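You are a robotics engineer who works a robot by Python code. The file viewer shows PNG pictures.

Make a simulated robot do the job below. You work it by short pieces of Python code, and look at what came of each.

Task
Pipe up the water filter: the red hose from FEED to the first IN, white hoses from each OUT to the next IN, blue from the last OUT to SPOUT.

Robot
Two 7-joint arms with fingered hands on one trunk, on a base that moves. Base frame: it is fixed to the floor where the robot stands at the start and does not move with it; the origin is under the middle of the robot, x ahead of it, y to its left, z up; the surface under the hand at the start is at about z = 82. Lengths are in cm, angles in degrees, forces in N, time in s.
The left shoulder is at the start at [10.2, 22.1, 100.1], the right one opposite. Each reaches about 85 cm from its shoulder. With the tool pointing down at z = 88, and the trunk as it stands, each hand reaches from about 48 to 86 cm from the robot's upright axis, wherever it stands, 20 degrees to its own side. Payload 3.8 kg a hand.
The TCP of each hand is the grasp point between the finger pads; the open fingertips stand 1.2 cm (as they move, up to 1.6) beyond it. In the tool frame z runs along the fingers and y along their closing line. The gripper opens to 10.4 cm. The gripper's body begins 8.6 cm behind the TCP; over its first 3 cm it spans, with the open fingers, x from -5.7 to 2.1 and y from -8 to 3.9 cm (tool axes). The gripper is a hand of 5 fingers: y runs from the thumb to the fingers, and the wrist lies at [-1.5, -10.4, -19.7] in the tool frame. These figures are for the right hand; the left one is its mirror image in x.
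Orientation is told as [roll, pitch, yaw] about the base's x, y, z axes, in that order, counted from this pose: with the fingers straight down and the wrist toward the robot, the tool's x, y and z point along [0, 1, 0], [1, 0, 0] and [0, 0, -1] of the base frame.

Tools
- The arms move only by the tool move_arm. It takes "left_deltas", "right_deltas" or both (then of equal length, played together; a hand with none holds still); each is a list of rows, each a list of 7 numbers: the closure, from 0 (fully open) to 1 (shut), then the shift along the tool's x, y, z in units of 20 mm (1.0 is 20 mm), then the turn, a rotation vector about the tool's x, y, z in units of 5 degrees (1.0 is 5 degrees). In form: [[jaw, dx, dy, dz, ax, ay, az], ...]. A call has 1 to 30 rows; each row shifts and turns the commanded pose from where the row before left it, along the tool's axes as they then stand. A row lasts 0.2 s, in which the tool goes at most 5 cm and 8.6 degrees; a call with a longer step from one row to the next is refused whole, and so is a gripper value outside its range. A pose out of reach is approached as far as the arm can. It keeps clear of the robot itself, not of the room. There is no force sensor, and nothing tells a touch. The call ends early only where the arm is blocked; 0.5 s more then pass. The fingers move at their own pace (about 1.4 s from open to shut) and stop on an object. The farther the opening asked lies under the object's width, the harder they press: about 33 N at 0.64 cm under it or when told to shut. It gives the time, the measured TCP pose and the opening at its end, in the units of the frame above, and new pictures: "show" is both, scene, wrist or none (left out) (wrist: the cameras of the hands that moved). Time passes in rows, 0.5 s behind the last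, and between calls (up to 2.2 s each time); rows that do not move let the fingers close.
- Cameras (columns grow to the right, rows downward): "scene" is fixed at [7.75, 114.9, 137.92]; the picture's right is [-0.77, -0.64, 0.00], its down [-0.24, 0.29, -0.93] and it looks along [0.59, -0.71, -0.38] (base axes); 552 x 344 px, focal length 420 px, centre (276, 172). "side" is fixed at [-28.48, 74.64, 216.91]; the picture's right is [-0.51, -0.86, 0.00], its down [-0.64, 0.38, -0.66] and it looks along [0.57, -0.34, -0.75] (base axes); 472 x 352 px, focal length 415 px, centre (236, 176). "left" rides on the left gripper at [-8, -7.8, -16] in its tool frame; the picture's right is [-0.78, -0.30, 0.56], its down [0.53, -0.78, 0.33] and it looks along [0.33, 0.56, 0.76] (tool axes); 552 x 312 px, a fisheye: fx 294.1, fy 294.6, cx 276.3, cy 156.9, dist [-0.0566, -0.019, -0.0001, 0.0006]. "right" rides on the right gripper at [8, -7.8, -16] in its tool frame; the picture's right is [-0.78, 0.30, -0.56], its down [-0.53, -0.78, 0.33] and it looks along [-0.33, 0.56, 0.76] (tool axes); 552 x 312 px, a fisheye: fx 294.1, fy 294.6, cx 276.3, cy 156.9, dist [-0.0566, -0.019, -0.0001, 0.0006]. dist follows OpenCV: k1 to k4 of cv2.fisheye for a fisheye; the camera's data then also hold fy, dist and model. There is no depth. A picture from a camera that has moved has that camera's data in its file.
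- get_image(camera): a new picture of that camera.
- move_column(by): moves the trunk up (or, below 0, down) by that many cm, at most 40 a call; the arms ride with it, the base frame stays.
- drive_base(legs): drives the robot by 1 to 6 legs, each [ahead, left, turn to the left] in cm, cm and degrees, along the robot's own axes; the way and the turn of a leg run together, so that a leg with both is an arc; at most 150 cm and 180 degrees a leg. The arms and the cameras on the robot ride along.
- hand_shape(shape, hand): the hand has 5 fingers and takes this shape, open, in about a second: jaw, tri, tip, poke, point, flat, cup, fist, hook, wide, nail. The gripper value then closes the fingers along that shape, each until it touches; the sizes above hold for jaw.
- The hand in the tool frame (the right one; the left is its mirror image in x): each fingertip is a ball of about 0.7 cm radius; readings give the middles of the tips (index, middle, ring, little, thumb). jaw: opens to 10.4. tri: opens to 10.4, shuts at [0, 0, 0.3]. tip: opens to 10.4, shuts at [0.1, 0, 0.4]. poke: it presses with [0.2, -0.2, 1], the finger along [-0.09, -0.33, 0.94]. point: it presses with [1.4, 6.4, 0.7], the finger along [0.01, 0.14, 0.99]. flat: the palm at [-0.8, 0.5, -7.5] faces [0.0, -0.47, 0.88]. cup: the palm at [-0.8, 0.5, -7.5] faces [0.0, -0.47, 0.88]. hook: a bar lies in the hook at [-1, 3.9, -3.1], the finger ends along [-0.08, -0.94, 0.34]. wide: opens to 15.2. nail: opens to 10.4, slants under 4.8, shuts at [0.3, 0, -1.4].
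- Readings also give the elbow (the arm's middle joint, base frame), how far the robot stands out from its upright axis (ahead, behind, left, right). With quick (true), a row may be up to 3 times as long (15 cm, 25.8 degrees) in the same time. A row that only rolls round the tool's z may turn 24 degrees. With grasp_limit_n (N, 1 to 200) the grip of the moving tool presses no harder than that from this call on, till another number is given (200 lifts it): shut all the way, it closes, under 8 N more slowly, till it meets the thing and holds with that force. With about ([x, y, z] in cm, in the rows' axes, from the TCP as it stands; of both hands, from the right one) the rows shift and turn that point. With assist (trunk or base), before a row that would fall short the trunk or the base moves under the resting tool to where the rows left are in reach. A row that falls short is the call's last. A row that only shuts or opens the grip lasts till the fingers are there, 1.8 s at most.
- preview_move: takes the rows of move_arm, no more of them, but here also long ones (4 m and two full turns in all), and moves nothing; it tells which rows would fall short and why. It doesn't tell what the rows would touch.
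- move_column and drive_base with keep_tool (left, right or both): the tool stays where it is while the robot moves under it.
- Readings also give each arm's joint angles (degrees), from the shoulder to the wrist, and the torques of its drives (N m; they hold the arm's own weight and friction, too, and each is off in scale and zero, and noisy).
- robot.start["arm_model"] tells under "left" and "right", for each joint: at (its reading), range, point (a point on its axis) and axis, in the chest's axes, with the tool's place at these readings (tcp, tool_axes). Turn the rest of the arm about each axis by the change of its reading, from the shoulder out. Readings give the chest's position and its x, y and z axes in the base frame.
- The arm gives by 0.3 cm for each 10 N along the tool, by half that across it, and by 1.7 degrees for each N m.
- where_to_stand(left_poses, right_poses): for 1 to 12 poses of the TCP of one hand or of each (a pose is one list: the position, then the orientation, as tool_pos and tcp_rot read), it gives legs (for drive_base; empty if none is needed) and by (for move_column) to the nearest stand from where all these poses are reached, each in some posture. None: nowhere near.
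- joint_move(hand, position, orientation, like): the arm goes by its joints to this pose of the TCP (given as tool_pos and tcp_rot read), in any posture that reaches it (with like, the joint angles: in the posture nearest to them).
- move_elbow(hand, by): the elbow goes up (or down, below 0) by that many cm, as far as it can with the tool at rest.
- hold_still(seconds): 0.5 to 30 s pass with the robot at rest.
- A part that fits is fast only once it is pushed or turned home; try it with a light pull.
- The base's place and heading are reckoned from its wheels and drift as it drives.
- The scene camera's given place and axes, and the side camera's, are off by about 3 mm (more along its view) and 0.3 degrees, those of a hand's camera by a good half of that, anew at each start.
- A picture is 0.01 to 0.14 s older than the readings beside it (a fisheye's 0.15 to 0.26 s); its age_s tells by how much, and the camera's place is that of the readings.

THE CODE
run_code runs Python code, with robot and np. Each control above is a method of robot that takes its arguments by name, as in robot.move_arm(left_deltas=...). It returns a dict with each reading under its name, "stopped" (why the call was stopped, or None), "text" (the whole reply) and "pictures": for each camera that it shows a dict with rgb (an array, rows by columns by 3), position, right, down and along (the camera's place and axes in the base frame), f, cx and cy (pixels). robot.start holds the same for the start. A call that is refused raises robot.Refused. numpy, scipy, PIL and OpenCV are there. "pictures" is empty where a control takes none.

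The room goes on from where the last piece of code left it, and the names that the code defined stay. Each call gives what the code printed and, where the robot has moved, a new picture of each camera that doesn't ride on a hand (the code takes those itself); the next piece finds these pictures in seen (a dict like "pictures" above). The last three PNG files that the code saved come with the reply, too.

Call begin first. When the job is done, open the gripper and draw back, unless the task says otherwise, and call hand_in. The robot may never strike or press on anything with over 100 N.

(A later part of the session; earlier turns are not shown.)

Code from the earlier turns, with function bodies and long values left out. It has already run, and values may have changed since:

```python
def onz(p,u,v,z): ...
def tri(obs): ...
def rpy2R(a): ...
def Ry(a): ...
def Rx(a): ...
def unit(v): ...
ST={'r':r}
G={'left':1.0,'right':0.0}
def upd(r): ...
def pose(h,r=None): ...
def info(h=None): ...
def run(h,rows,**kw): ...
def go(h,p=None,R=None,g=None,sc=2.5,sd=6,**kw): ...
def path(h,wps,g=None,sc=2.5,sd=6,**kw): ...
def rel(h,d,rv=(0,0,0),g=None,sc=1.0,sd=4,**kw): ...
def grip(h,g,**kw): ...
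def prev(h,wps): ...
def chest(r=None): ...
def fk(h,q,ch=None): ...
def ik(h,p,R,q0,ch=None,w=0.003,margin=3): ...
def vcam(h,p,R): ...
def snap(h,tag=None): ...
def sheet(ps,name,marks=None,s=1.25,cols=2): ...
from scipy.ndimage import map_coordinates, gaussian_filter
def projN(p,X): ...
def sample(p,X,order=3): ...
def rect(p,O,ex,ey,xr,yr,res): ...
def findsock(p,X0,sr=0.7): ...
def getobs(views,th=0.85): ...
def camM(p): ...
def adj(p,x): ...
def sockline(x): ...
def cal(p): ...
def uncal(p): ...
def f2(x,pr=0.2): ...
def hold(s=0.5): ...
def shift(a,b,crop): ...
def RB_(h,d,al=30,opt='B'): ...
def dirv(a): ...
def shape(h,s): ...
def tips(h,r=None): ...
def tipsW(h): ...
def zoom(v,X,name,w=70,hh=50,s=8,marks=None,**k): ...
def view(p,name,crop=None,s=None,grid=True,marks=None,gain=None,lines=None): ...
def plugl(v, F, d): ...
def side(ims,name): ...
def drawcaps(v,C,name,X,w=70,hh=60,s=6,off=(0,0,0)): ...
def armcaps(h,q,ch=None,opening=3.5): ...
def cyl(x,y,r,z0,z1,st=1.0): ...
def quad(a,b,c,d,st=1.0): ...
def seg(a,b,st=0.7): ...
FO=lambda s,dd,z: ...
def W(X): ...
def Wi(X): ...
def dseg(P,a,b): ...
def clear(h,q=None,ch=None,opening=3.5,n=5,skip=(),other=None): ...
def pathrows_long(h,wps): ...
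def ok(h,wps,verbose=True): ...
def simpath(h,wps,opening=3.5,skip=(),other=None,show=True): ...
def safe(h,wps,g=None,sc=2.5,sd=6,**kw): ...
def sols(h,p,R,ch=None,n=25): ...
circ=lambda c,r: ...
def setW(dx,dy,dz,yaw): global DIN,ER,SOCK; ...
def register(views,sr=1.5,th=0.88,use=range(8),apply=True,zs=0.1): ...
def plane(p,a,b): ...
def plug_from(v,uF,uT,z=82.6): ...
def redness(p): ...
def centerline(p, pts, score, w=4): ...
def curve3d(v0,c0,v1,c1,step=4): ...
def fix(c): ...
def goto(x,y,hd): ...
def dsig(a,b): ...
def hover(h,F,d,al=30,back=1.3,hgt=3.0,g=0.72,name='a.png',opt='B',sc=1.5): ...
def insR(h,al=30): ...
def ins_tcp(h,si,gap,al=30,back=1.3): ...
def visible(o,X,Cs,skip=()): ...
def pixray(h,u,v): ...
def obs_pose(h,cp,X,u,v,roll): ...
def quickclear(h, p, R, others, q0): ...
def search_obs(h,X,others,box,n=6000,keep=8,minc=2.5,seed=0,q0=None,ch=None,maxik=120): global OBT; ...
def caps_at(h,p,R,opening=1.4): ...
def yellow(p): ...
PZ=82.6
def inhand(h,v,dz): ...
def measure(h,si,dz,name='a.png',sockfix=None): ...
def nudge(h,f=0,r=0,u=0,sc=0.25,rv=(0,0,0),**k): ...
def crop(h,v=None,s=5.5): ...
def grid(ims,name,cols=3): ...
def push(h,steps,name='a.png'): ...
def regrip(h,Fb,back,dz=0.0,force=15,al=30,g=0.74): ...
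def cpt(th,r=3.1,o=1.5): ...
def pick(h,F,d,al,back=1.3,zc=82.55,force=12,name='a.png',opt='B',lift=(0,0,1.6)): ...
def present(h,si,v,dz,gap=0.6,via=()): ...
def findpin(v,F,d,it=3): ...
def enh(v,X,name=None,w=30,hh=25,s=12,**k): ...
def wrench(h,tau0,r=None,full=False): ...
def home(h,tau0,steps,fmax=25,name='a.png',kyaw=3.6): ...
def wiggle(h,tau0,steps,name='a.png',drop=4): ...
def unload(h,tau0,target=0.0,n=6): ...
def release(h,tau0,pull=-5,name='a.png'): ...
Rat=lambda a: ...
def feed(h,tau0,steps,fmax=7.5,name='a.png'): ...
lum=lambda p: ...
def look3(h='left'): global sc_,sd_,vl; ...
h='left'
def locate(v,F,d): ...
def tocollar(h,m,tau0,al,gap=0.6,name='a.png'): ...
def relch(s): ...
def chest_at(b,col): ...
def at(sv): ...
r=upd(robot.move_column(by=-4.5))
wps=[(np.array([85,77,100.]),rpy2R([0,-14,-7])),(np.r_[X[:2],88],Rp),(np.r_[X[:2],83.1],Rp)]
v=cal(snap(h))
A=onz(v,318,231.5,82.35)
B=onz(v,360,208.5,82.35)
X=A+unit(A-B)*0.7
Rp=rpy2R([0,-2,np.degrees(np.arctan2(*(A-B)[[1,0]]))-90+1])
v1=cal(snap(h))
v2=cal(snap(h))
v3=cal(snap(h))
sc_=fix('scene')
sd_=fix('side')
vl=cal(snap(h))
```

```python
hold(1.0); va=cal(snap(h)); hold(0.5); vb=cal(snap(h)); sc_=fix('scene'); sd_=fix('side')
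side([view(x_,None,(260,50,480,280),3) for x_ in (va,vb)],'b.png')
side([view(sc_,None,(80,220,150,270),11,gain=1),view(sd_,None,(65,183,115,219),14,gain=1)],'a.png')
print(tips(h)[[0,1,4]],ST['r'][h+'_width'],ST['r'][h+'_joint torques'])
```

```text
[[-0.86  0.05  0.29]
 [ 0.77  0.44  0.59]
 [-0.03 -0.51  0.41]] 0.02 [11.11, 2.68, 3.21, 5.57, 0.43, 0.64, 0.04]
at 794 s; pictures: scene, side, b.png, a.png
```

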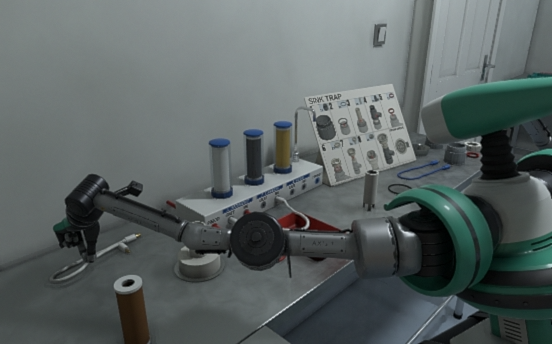

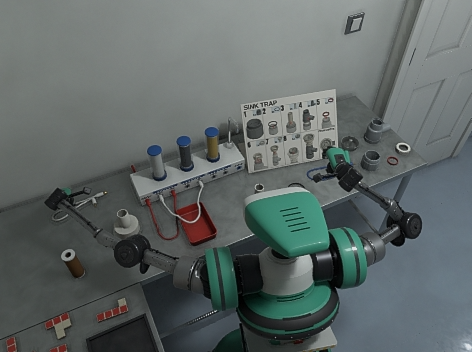

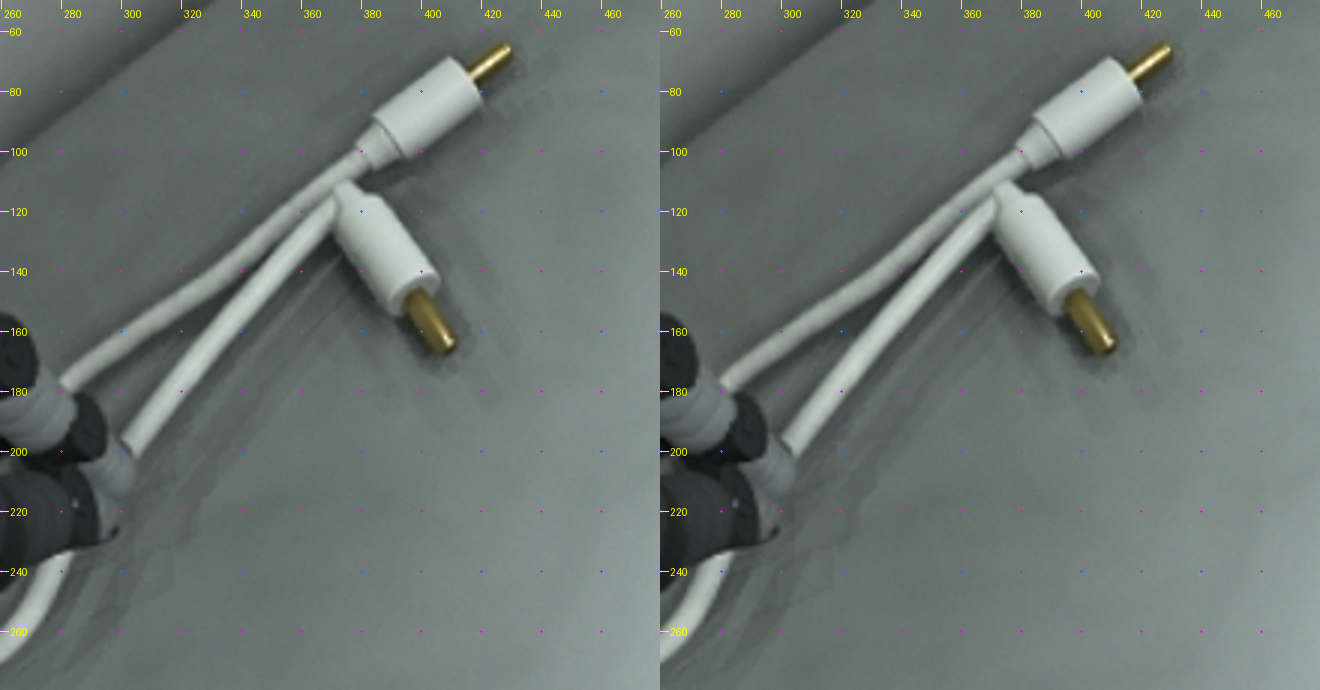

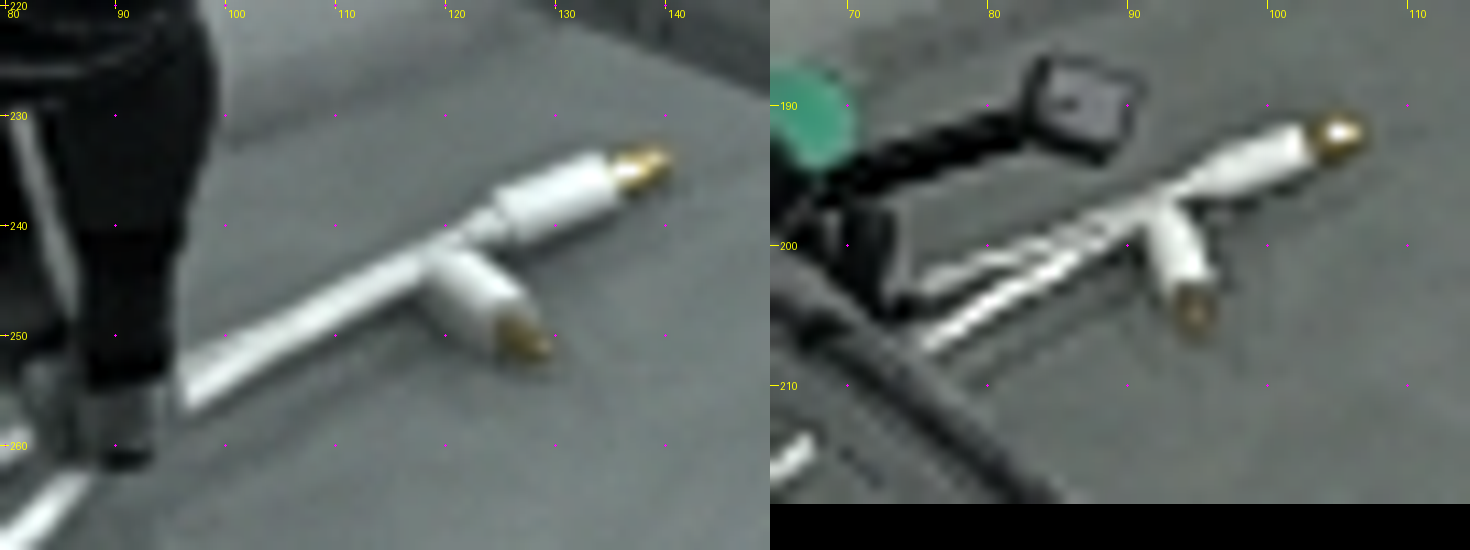

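```python
rel(h,(0,0,-1.9),sc=0.5); hold(); grip(h,0.85); grip(h,0.72); rel(h,(0,0,4.0),sc=1.0); hold(1.0)
v=cal(snap(h)); view(v,'a.png',s=2.4); sc_=fix('scene'); view(sc_,'b.png',(35,190,165,290),6,gain=1)
```

```text
at 800 s; pictures: scene, side, a.png, b.png
```

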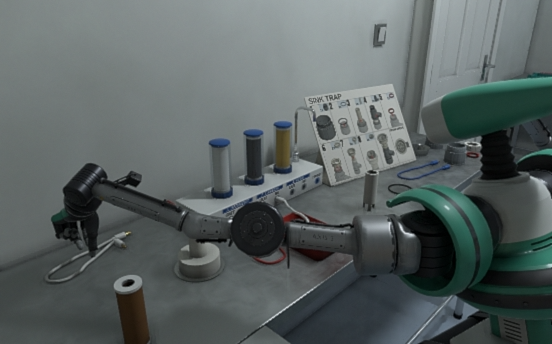

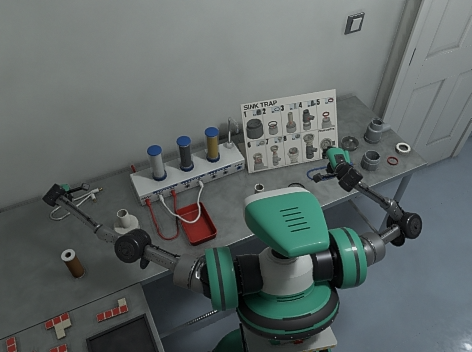

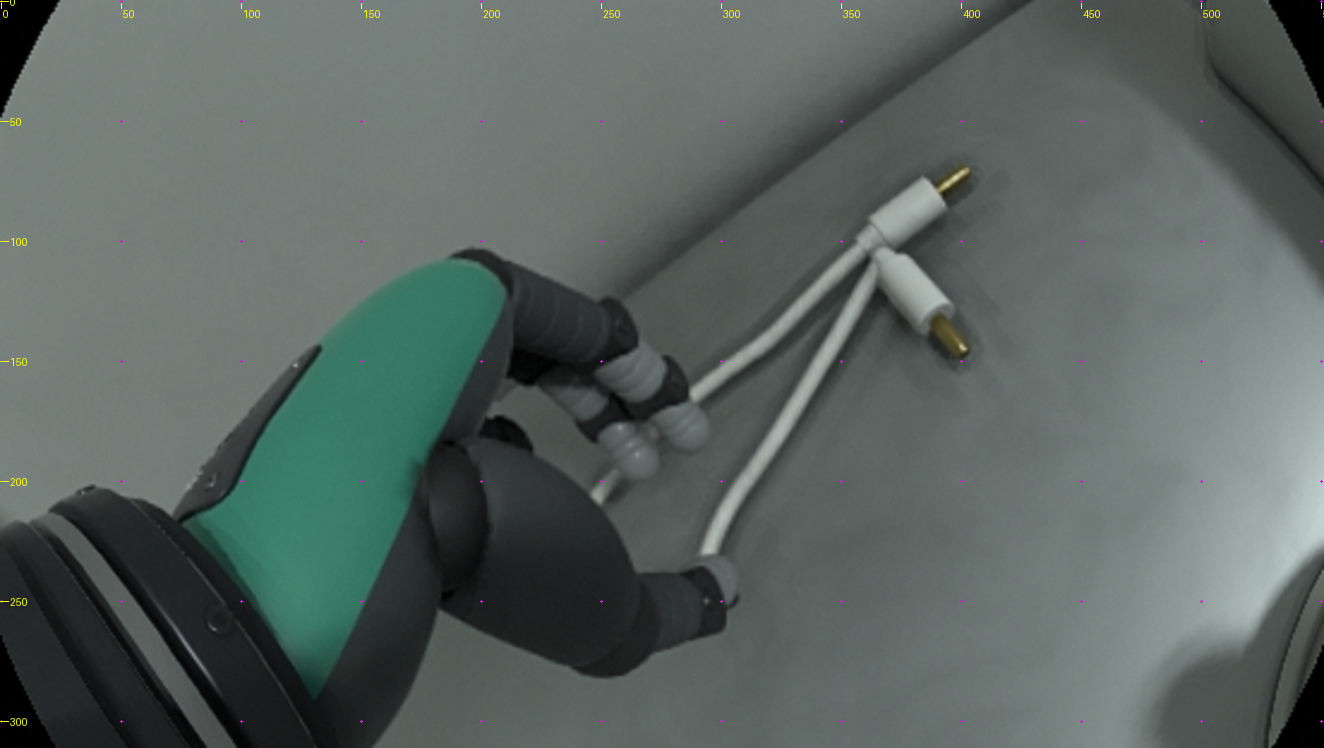

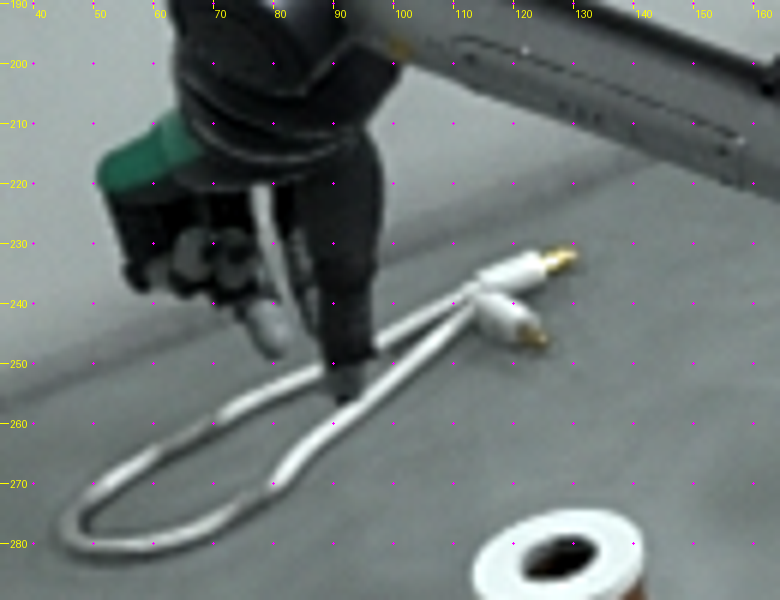

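```python
for u_,v_ in ((295,229),(298,219),(307,205),(320,187),(333,168),(348,140),(362,115)): print(onz(v,u_,v_,82.35))
print([onz(sc_,u_,v_,82.35).round(1) for u_,v_ in ((90,259),(84,265),(80,270),(72,275),(62,279.5),(52,280))])
print('far',[onz(v,u_,v_,82.35).round(1) for u_,v_ in ((248,205),(290,163),(320,140))])
```

```text
[89.94 81.95 82.35]
[90.53 81.32 82.35]
[91.08 80.06 82.35]
[91.69 78.34 82.35]
[92.34 76.59 82.35]
[93.53 74.23 82.35]
[94.57 71.97 82.35]
[array([92.2, 78.9, 82.4]), array([90.9, 81. , 82.4]), array([89.8, 82.5, 82.4]), array([89.4, 84.5, 82.4]), array([89.4, 86.6, 82.4]), array([90.9, 88.1, 82.4])]
far [array([94.8, 85.2, 82.4]), array([95.5, 79.6, 82.4]), array([95.4, 76.2, 82.4])]
at 800 s; pictures: none, as the robot has not moved
```

```python
def tripinch(h,X,ya,roll=3.5,pit=0,z=82.95,force=5,g=0.74,lift=1.5,name='a.png'):
    Rp=rpy2R([roll if h=='left' else -roll,pit,ya])
    if G[h]!=g: grip(h,g)
    simpath(h,[(np.r_[X[:2],85.5],Rp),(np.r_[X[:2],83.2],Rp)])
    safe(h,[(np.r_[X[:2],85.5],Rp),(np.r_[X[:2],84.0],Rp)],sc=1.0); hold(); t0=np.array(ST['r'][h+'_joint torques'])
    rel(h,np.r_[X[:2],z]-pose(h)[0],sc=0.3); hold(); v1=cal(snap(h)); print(pose(h)[0],tipsW(h)[[0,1,4],2],'F',wrench(h,t0).round(1))
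    grip(h,1.0,grasp_limit_n=force); hold(1.0); v2=cal(snap(h)); t=tips(h); print(ST['r'][h+'_width'],pose(h)[0],t[[0,1,4]].ravel(),np.linalg.norm(t[[0,1]]-t[4],axis=1),'F',wrench(h,t0).round(1))
    rel(h,(0,0,lift),sc=0.4); hold(1.0); v3=cal(snap(h)); t=tips(h); print(ST['r'][h+'_width'],t[[0,1,4]].ravel(),np.linalg.norm(t[[0,1]]-t[4],axis=1))
    c=(240,160,360,270) if h=='left' else (192,160,312,270)
    side([view(x_,None,c,4) for x_ in (v1,v2,v3)],name); return v1,v2,v3
vv=tripinch(h,np.array([91.3,79.45]),20)
```

```text
[91.3  79.45 85.5 ] q [101.  60. -40.  34.  45. -71.   5.] err 0.0 [(5.6, 'idx1', 'table'), (6.2, 'curl', 'table'), (6.3, 'th1', 'table')]
[91.3  79.45 83.2 ] q [ 96.  61. -40.  36.  47. -69.   6.] err 0.0 [(3.3, 'idx1', 'table'), (3.9, 'curl', 'table'), (4.0, 'th1', 'table')]
[91.44 79.37 83.26] [82.8  82.85 82.96] F [-0.  -0.5 -4.1]
0.02 [91.29 79.29 83.22] [-0.88  0.3   0.38  0.81  0.28  0.58 -0.14 -0.94  0.39] [1.44 1.56] F [-0.6  1.3 -6.2]
0.02 [-0.86  0.12  0.34  0.81  0.28  0.58  0.02 -0.98  0.42] [1.41 1.5 ]
at 810 s; pictures: scene, side, a.png
```

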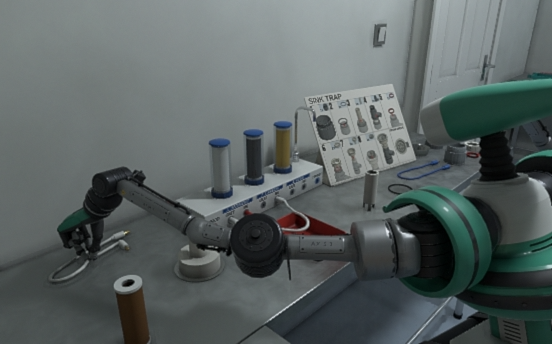

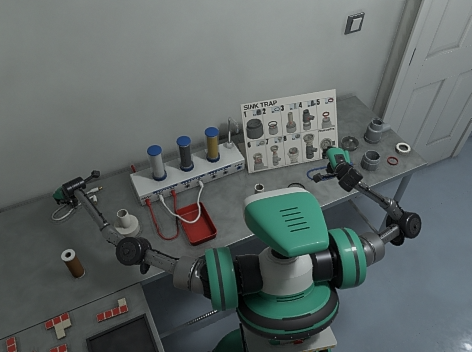

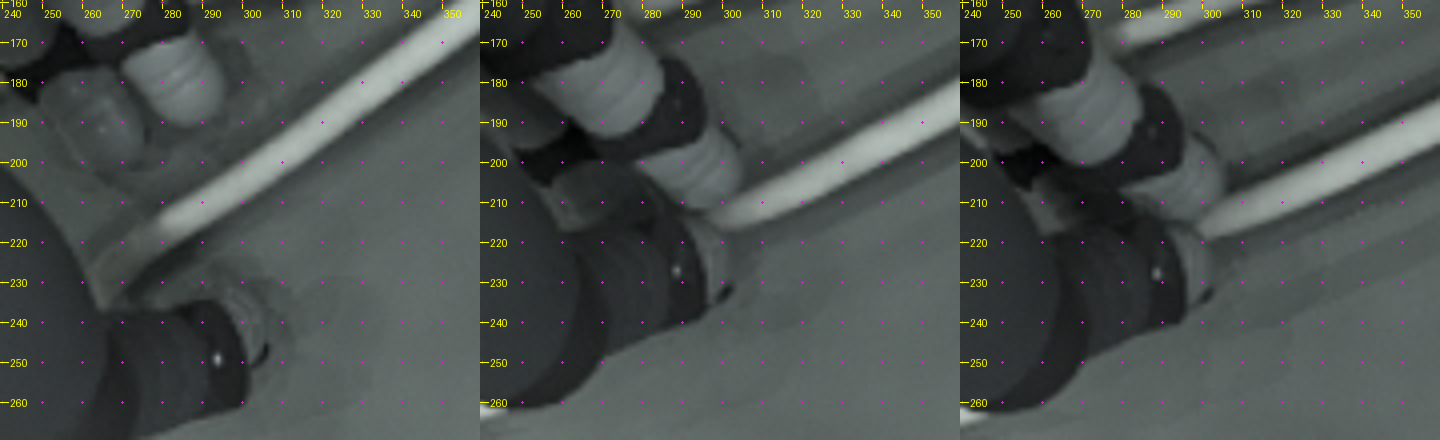

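```python
ims=[]
for p_,rp in (((90.5,79,90),(3,-5,18)),((88.5,78,98),(0,-14,14)),((87,77,106),(0,-20,10))):
    safe(h,[(np.array(p_,float),rpy2R(list(rp)))],sc=0.8,sd=3); hold(); t=tips(h); print(t[[0,1,4]].ravel(),np.linalg.norm(t[[0,1]]-t[4],axis=1))
    ims.append(view(snap(h),None,(240,160,360,270),4))
side(ims,'a.png'); sc_=fix('scene'); view(sc_,'b.png',(20,110,220,300),4,gain=1)
```

```text
[-0.64 -0.18  0.27  0.87  0.22  0.23 -0.04 -0.57  0.29] [0.72 1.21]
[-0.64 -0.18  0.27  0.9   0.12  0.26  0.04 -0.5   0.17] [0.76 1.06]
[-0.73 -0.12  0.33  0.9   0.12  0.26  0.04 -0.5   0.17] [0.87 1.06]
at 819 s; pictures: scene, side, a.png, b.png
```

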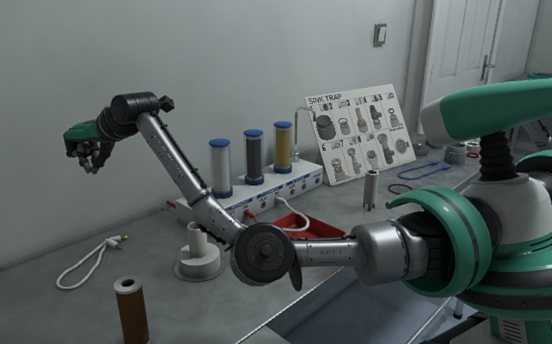

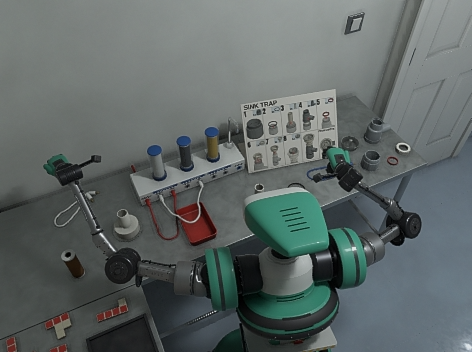

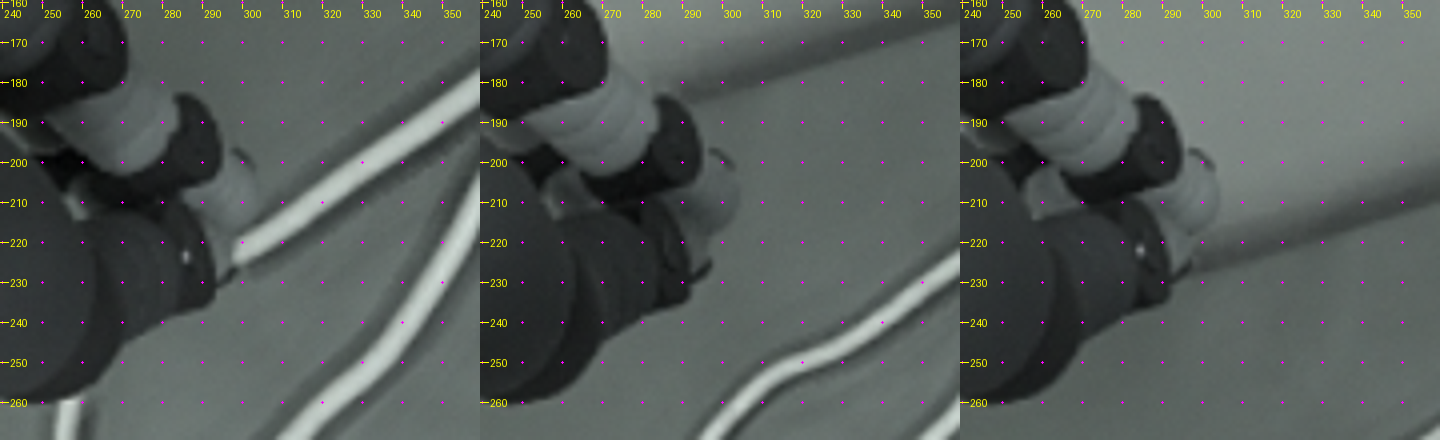

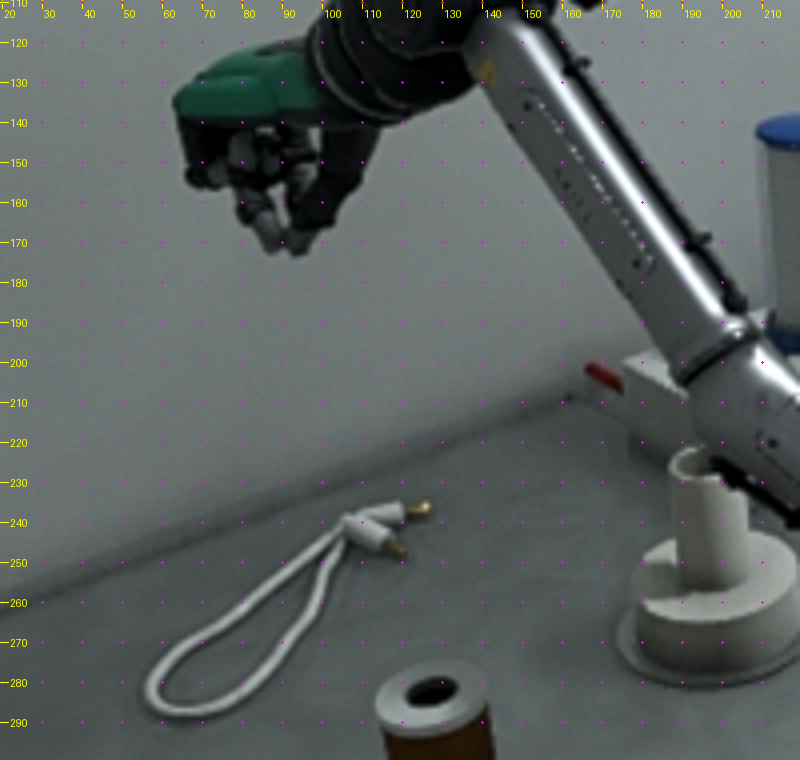

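```python
grip(h,0.7)
wps=[(np.array([86,74,96.]),rpy2R([0,-8,15]))]
simpath(h,wps); safe(h,wps,sc=1.5); hold()
v=cal(snap(h)); view(v,'a.png',s=2.4); sc_=fix('scene'); sd_=fix('side')
side([view(sc_,None,(45,220,145,300),7,gain=1),view(sd_,None,(45,180,115,235),10,gain=1)],'b.png')
```

```text
[86. 74. 96.] q [ 97.  79. -42.  72.  60. -78.  19.] err 0.0 [(8.7, 'elbow', 'table'), (11.3, 'th1', 'fit'), (11.4, 'upper', 'table'), (12.4, 'idx1', 'wall')]
at 823 s; pictures: scene, side, a.png, b.png
```

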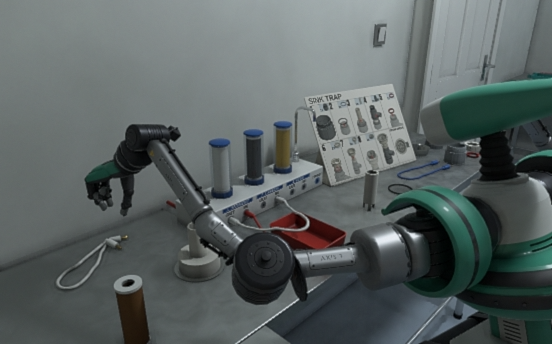

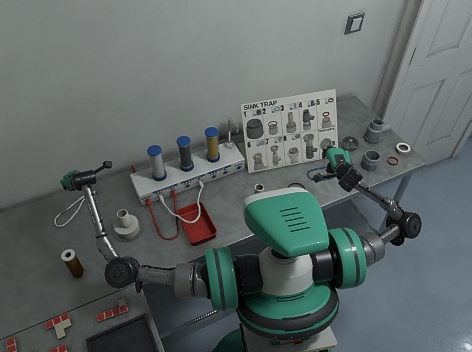

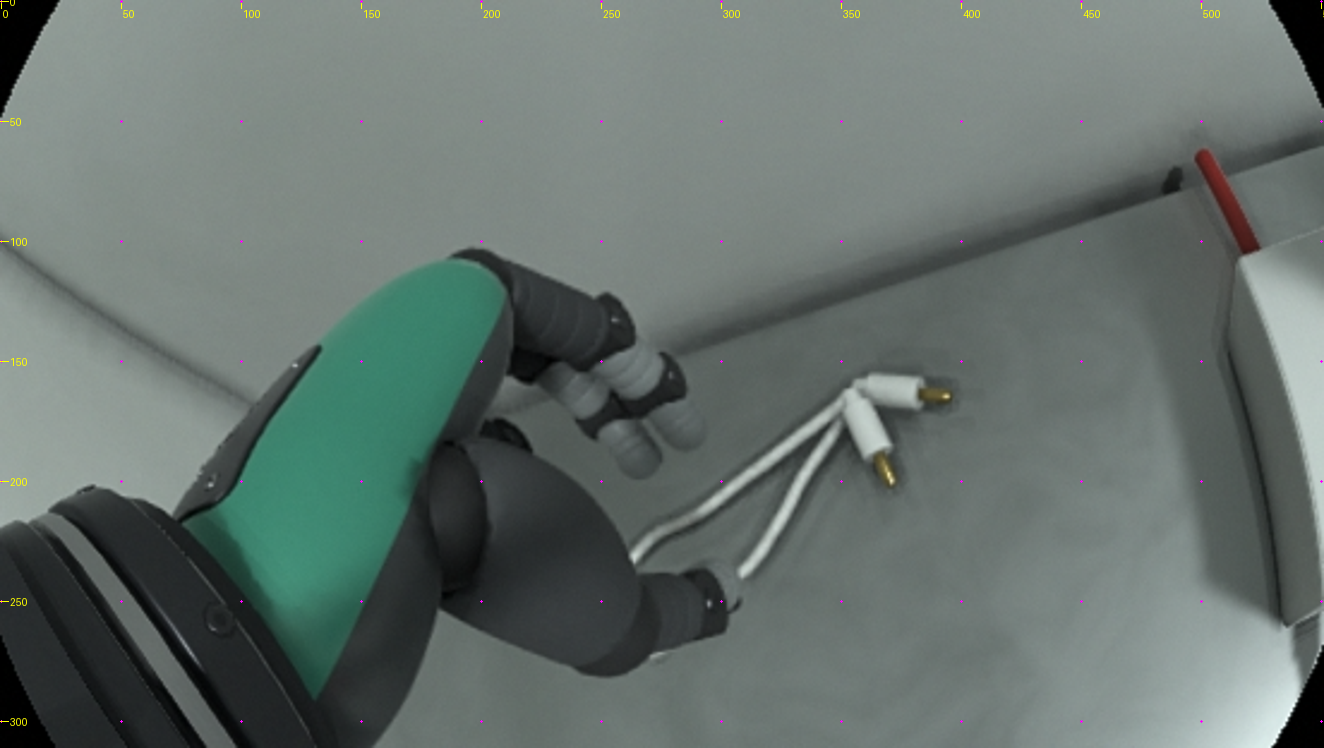

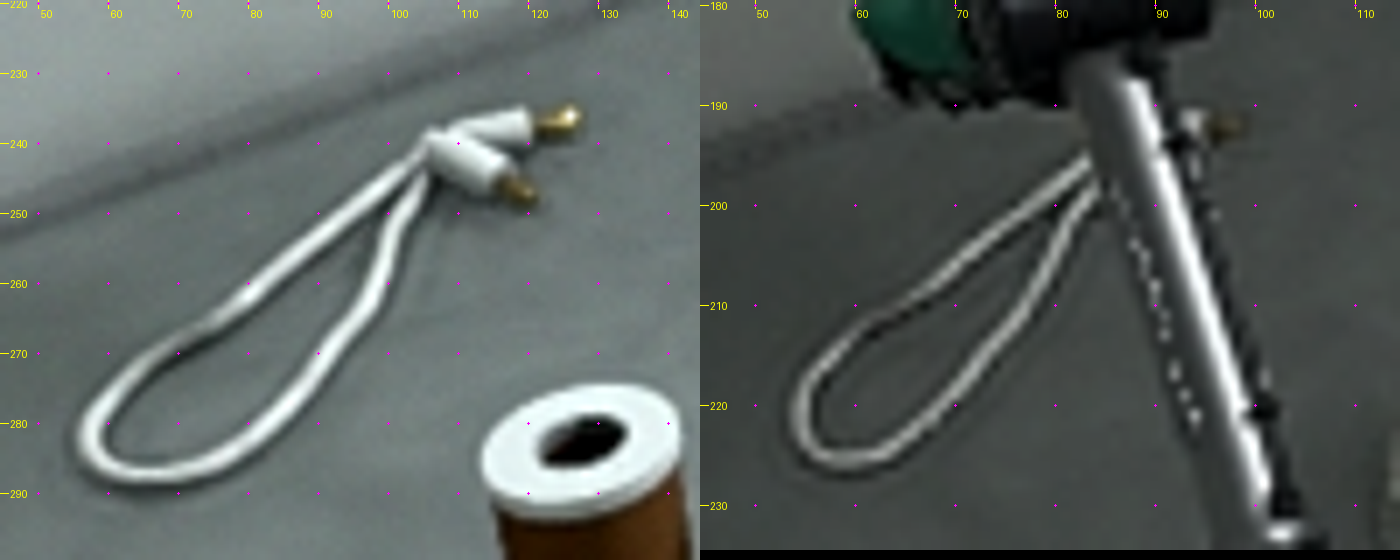

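```python
for n,a,b in (('near tip',(120,248),(370.5,200)),('near front',(115,245),(365.5,188)),('near collar',(106.5,239.5),(354,163.5)),('far tip',(126.5,236),(394.5,164.5)),('far front',(120,237.5),(383,163.5))):
    print(n,*tri([(sc_,*a),(v,*b)]),onz(v,*b,PZ))
print('near leg',[onz(v,*q_,82.35).round(1) for q_ in ((348,178),(340,192),(332,203),(322,222),(310,238))])
print('far leg',[onz(v,*q_,82.35).round(1) for q_ in ((345,170),(330,182),(312,196),(290,214),(268,228))])
print('loop',[onz(sc_,*q_,82.35).round(1) for q_ in ((97,262),(90,272),(80,283),(68,287.5),(58,285),(59,278),(68,270),(80,262))])
zoom(v,(350,185),'a.png',55,40,11,gain=1)
```

```text
near tip [90.99 71.98 82.39] [0.06, 0.15] [90.91 71.93 82.6 ]
near front [92.44 72.29 82.75] [0.32, 0.65] [92.45 72.28 82.6 ]
near collar [95.35 72.84 83.46] [0.13, 0.28] [95.9  73.14 82.6 ]
far tip [93.77 68.41 83.  ] [0.08, 0.2] [94.   68.49 82.6 ]
far front [94.49 69.72 82.87] [0.17, 0.35] [94.61 69.75 82.6 ]
near leg [array([94.5, 74.2, 82.4]), array([93.1, 75.5, 82.4]), array([92.1, 76.6, 82.4]), array([90.1, 78.1, 82.4]), array([88.6, 79.7, 82.4])]
far leg [array([95.6, 74.5, 82.4]), array([94.8, 76.6, 82.4]), array([93.7, 79.1, 82.4]), array([92.2, 82.4, 82.4]), array([91.1, 85.8, 82.4])]
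loop [array([89.8, 78.5, 82.4]), array([87.4, 81.4, 82.4]), array([85.3, 84.7, 82.4]), array([85.8, 87.1, 82.4]), array([88.2, 88. , 82.4]), array([90.5, 86.8, 82.4]), array([91.8, 84.2, 82.4]), array([92.8, 81. , 82.4])]
at 823 s; pictures: a.png
```

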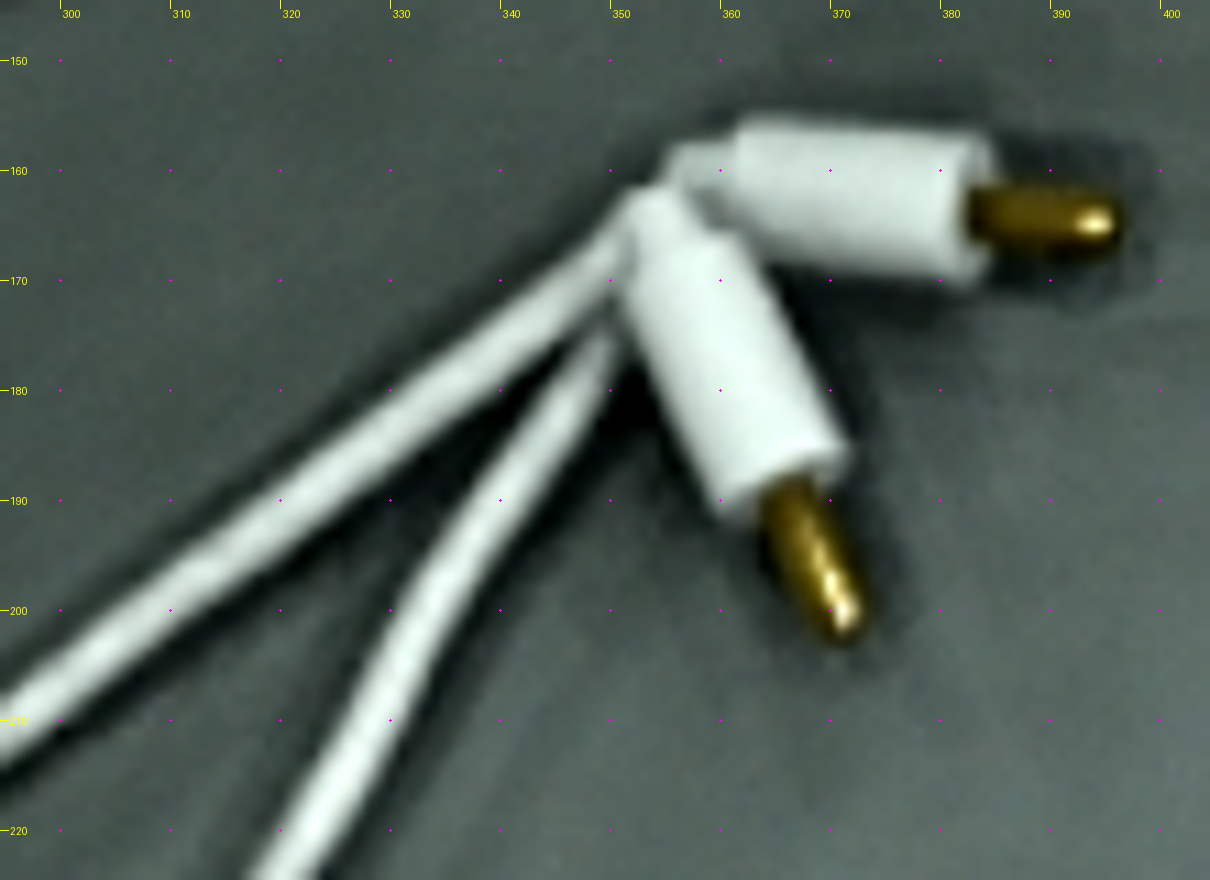

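```python
va=v
wps=[(np.array([92.5,75.5,91.]),rpy2R([0,-12,27]))]
simpath(h,wps); safe(h,wps,sc=1.0); hold(); vb=cal(snap(h)); view(vb,'a.png',(200,100,440,300),5,gain=1); print(va['position'],vb['position'])
```

```text
[92.5 75.5 91. ] q [ 96.  69. -45.  59.  44. -70.  30.] err 0.0 [(6.6, 'idx1', 'wall'), (7.0, 'idx2', 'wall'), (7.1, 'elbow', 'table')]
[ 78.75  63.93 110.52] [ 86.48  63.39 104.95]
at 825 s; pictures: scene, side, a.png
```

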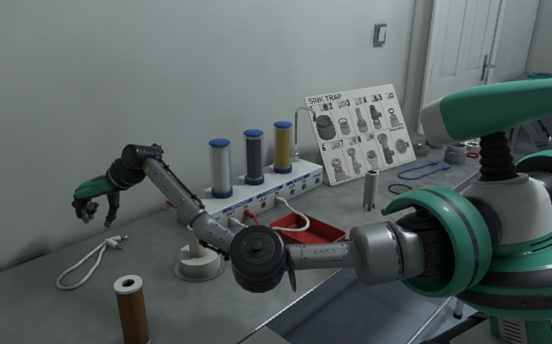

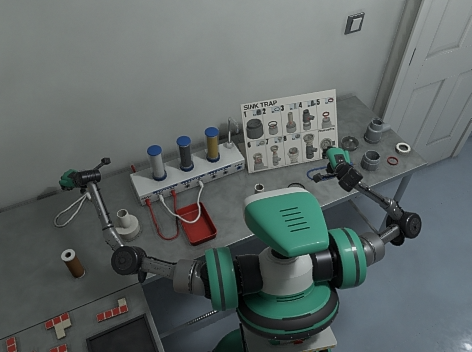

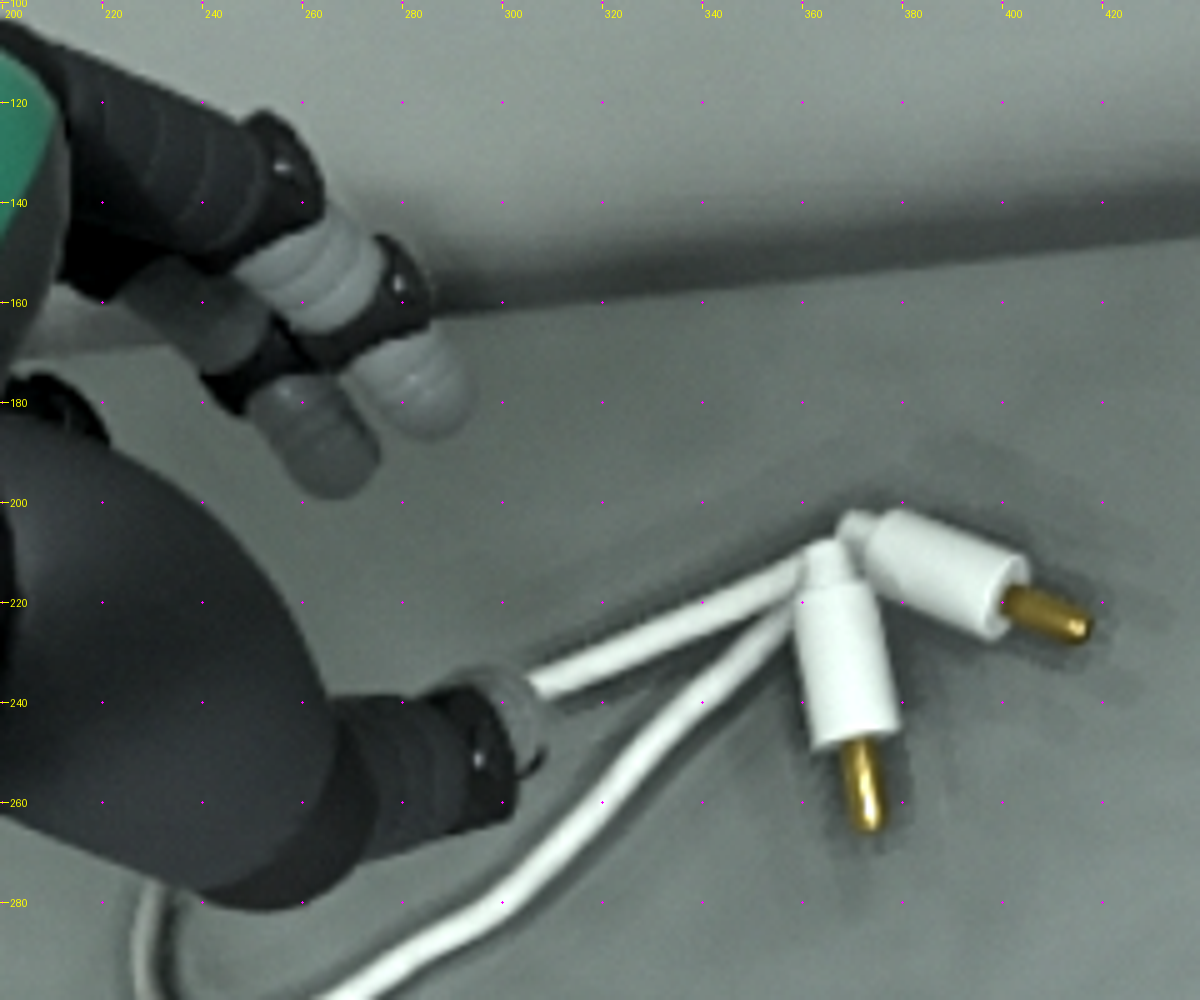

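```python
def sco(p):
    g=np.asarray(p['rgb']).astype(float).mean(2); return g-gaussian_filter(g,6)
fa=centerline(va,[(348,168),(330,182),(312,196),(298,208)],sco(va),4); fb=centerline(vb,[(359,214),(340,222),(320,231),(307,237)],sco(vb),5)
na=centerline(va,[(349,177),(340,191),(332,203),(322,222),(311,237)],sco(va),4); nb=centerline(vb,[(356,223),(340,238),(325,255),(301,280),(280,291),(264,301)],sco(vb),5)
Xf,e=curve3d(vb,fb,va,fa,6); print('far',Xf.round(2).tolist(),e.round(1))
Xn,e=curve3d(vb,nb[:100],va,na,8); print('near',Xn.round(2).tolist(),e.round(1))
for n,a,b in (('near tip',(373,263.5),(370.5,200)),('near front',(371,246.5),(365.5,188)),('near collar',(364.5,209.5),(354,163.5)),('far tip',(415.5,225),(394.5,164.5)),('far front',(400,219),(383,163.5))):
    print(n,*tri([(vb,*a),(va,*b)]))
```

```text
far [[95.52, 73.74, 82.47], [95.15, 74.08, 82.78], [94.81, 74.45, 83.05], [94.52, 74.84, 83.25], [94.29, 75.29, 83.38], [94.07, 75.77, 83.45], [93.84, 76.28, 83.47], [93.64, 76.82, 83.45], [93.47, 77.4, 83.4], [93.28, 78.0, 83.35]] [1.7 0.8 0.5 0.4 0.1 0.1 0.  0.  0.2 0.3]
near [[95.22, 74.58, 81.67], [94.21, 74.57, 82.08], [93.58, 74.87, 82.47], [93.01, 75.23, 82.82], [92.43, 75.56, 83.11], [91.84, 75.88, 83.36], [91.22, 76.16, 83.56], [90.64, 76.5, 83.72], [90.08, 76.88, 83.85], [89.54, 77.26, 83.97], [89.01, 77.65, 84.08], [88.53, 78.15, 84.2], [88.12, 78.72, 84.33]] [2.2 0.7 0.7 0.5 0.4 0.5 0.6 0.3 0.1 0.  0.2 0.8 1.8]
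near tip [90.92 71.91 82.52] [0.61, 0.48]
near front [92.33 72.17 82.79] [0.66, 0.52]
near collar [95.58 72.95 83.1 ] [0.32, 0.25]
far tip [93.89 68.4  82.76] [0.81, 0.63]
far front [94.51 69.71 82.77] [0.02, 0.02]
at 825 s; pictures: none, as the robot has not moved
```

```python
sc_=fix('scene')
ns=centerline(sc_,[(104.5,245),(100.5,253),(97.5,262),(90,272),(81,282),(70,287)],sco(sc_),2.5); fs=centerline(sc_,[(103,242),(92,251),(80,261.5),(68,269.5),(60,277)],sco(sc_),2.5)
Xn,e=curve3d(vb,nb[8:],sc_,ns,10); print('near',Xn.round(1).tolist(),e.round(1))
Xf,e=curve3d(va,fa[5:],sc_,fs,8); print('far',Xf.round(1).tolist(),e.round(1))
side([view(sc_,None,(45,220,145,300),7,gain=1)],'b.png')
```

```text
near [[94.2, 74.6, 82.1], [93.6, 75.2, 82.2], [92.9, 75.8, 82.2], [92.3, 76.4, 82.3], [91.5, 76.9, 82.3], [90.8, 77.4, 82.4], [90.0, 78.0, 82.5], [89.3, 78.6, 82.5], [88.7, 79.3, 82.6], [88.1, 80.2, 82.6], [87.5, 81.0, 82.7], [86.8, 81.8, 82.7]] [0.4 0.5 0.2 0.  0.2 0.1 0.1 0.2 0.2 0.1 0.1 0. ]
far [[94.8, 74.2, 83.3], [94.5, 75.1, 83.2], [94.3, 76.0, 83.1], [94.0, 76.9, 83.0], [93.7, 77.8, 82.9], [93.4, 78.7, 82.8], [93.0, 79.7, 82.7], [92.7, 80.6, 82.6]] [0.  0.  0.1 0.  0.  0.  0.  0. ]
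at 825 s; pictures: b.png
```

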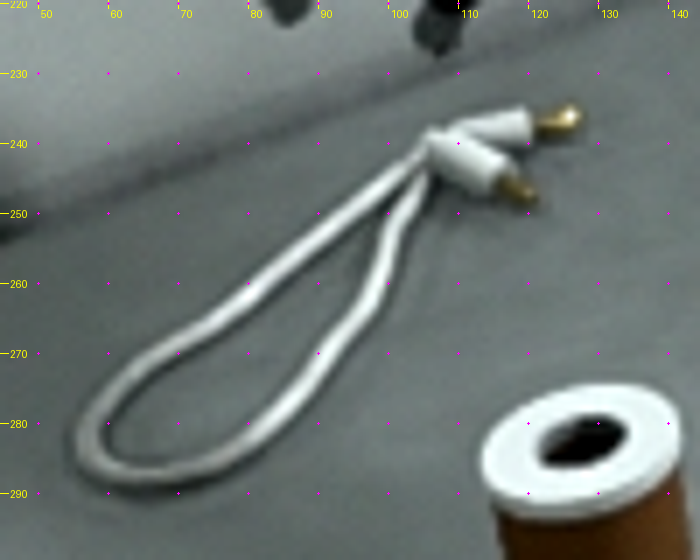

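```python
X=np.array([93.55,78.3])+0.3*dirv(19)[:2]
Rp=rpy2R([2,-3,19]); print(ok(h,[(np.r_[X,85.5],Rp),(np.r_[X,83.0],Rp)]))
grip(h,0.78); print(tips(h)[[0,1,4]])
simpath(h,[(np.r_[X,85.5],Rp),(np.r_[X,83.0],Rp)])
safe(h,[(np.r_[X,84.6],Rp)],sc=1.0); hold(); v=cal(snap(h))
tw=tipsW(h)[[0,1,4]]; print(tw)
view(v,'a.png',(220,140,400,290),6,gain=1,marks=[np.r_[t[:2],82.85] for t in tw]+list(Xf))
```

```text
True
[[-0.87  1.84  0.41]
 [ 0.88  1.74  0.42]
 [-0.04 -1.76  0.35]]
[93.83 78.4  85.5 ] q [107.  56. -44.  26.  46. -65.   2.] err 0.0 [(4.8, 'idx1', 'wall'), (5.1, 'idx2', 'wall'), (5.6, 'palm1', 'wall')]
[93.83 78.4  83.  ] q [101.  57. -43.  28.  48. -63.   4.] err 0.0 [(3.4, 'idx1', 'table'), (3.6, 'th1', 'table'), (3.8, 'curl', 'table')]
[[95.94 78.24 84.24]
 [95.27 79.86 84.3 ]
 [92.09 77.86 84.14]]
at 829 s; pictures: scene, side, a.png
```

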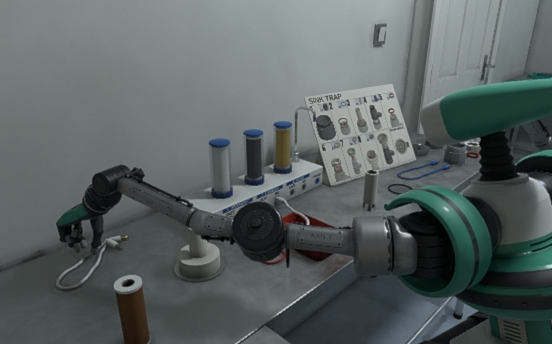

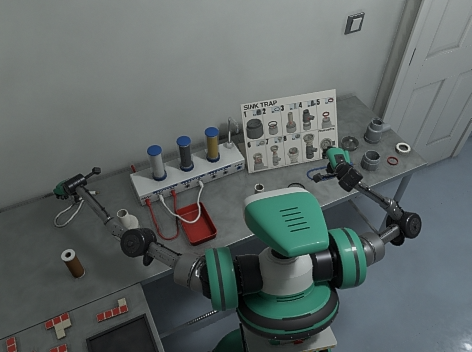

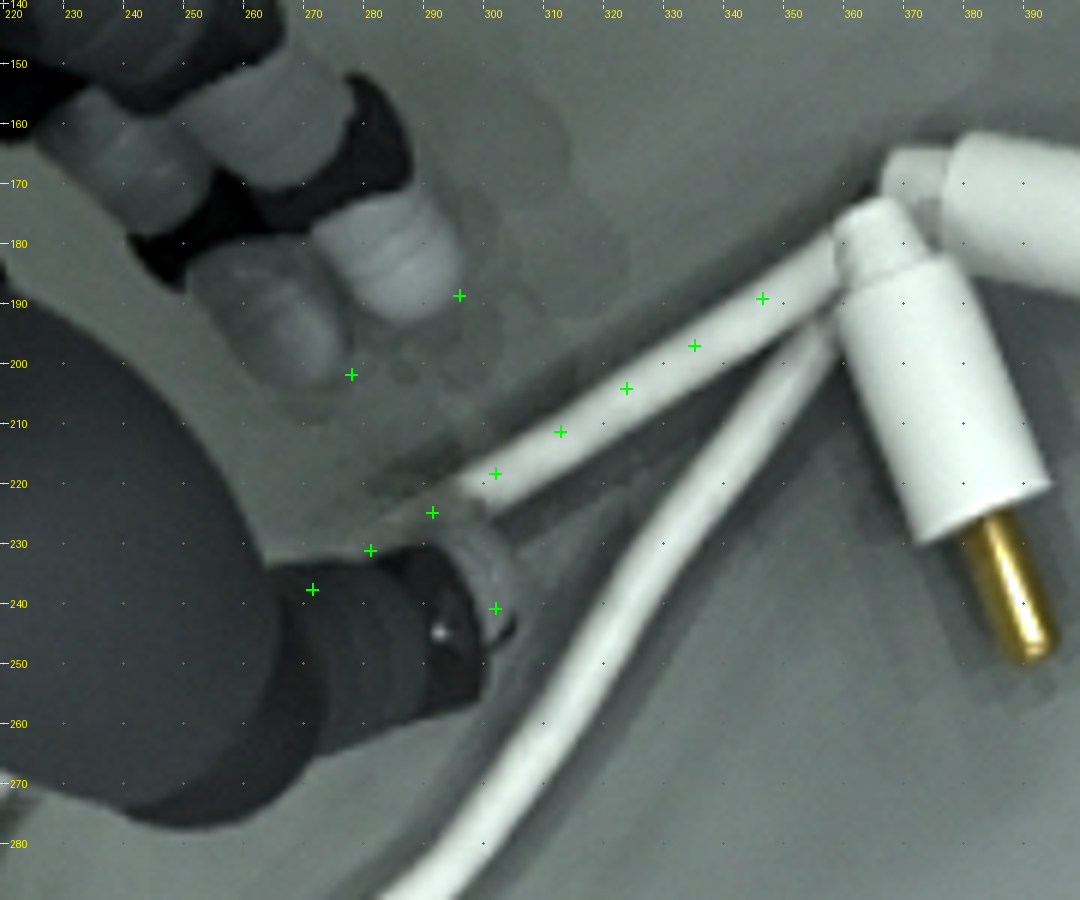

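```python
rel(h,(0.1,0.03,83.15-pose(h)[0][2]),sc=0.3); hold()
rel(h,0.8*dirv(-71)+[0,0,-0.05],sc=0.3); hold(); v1=cal(snap(h)); print(pose(h)[0],tipsW(h)[[0,1,4],2])
grip(h,1.0,grasp_limit_n=7); hold(1.0); v2=cal(snap(h)); t=tips(h); print(ST['r'][h+'_width'],pose(h)[0],t[[0,1,4]].ravel(),np.linalg.norm(t[[0,1]]-t[4],axis=1))
rel(h,(-0.3,0,2.5),sc=0.4); hold(1.0); v3=cal(snap(h)); t=tips(h); print(ST['r'][h+'_width'],t[[0,1,4]].ravel(),np.linalg.norm(t[[0,1]]-t[4],axis=1))
side([view(x_,None,(240,150,390,280),3.2) for x_ in (v1,v2,v3)],'a.png')
view(fix('scene'),'b.png',(45,200,145,300),7,gain=1)
```

```text
[94.19 77.82 83.29] [82.95 83.   82.89]
0.0 [94.21 77.71 83.38] [-0.86  0.43  0.55  0.95  0.48  0.45  0.03 -1.04  0.42] [1.72 1.78]
0.0 [-0.86  0.43  0.55  0.95  0.48  0.45  0.03 -1.04  0.42] [1.72 1.78]
at 837 s; pictures: scene, side, a.png, b.png
```

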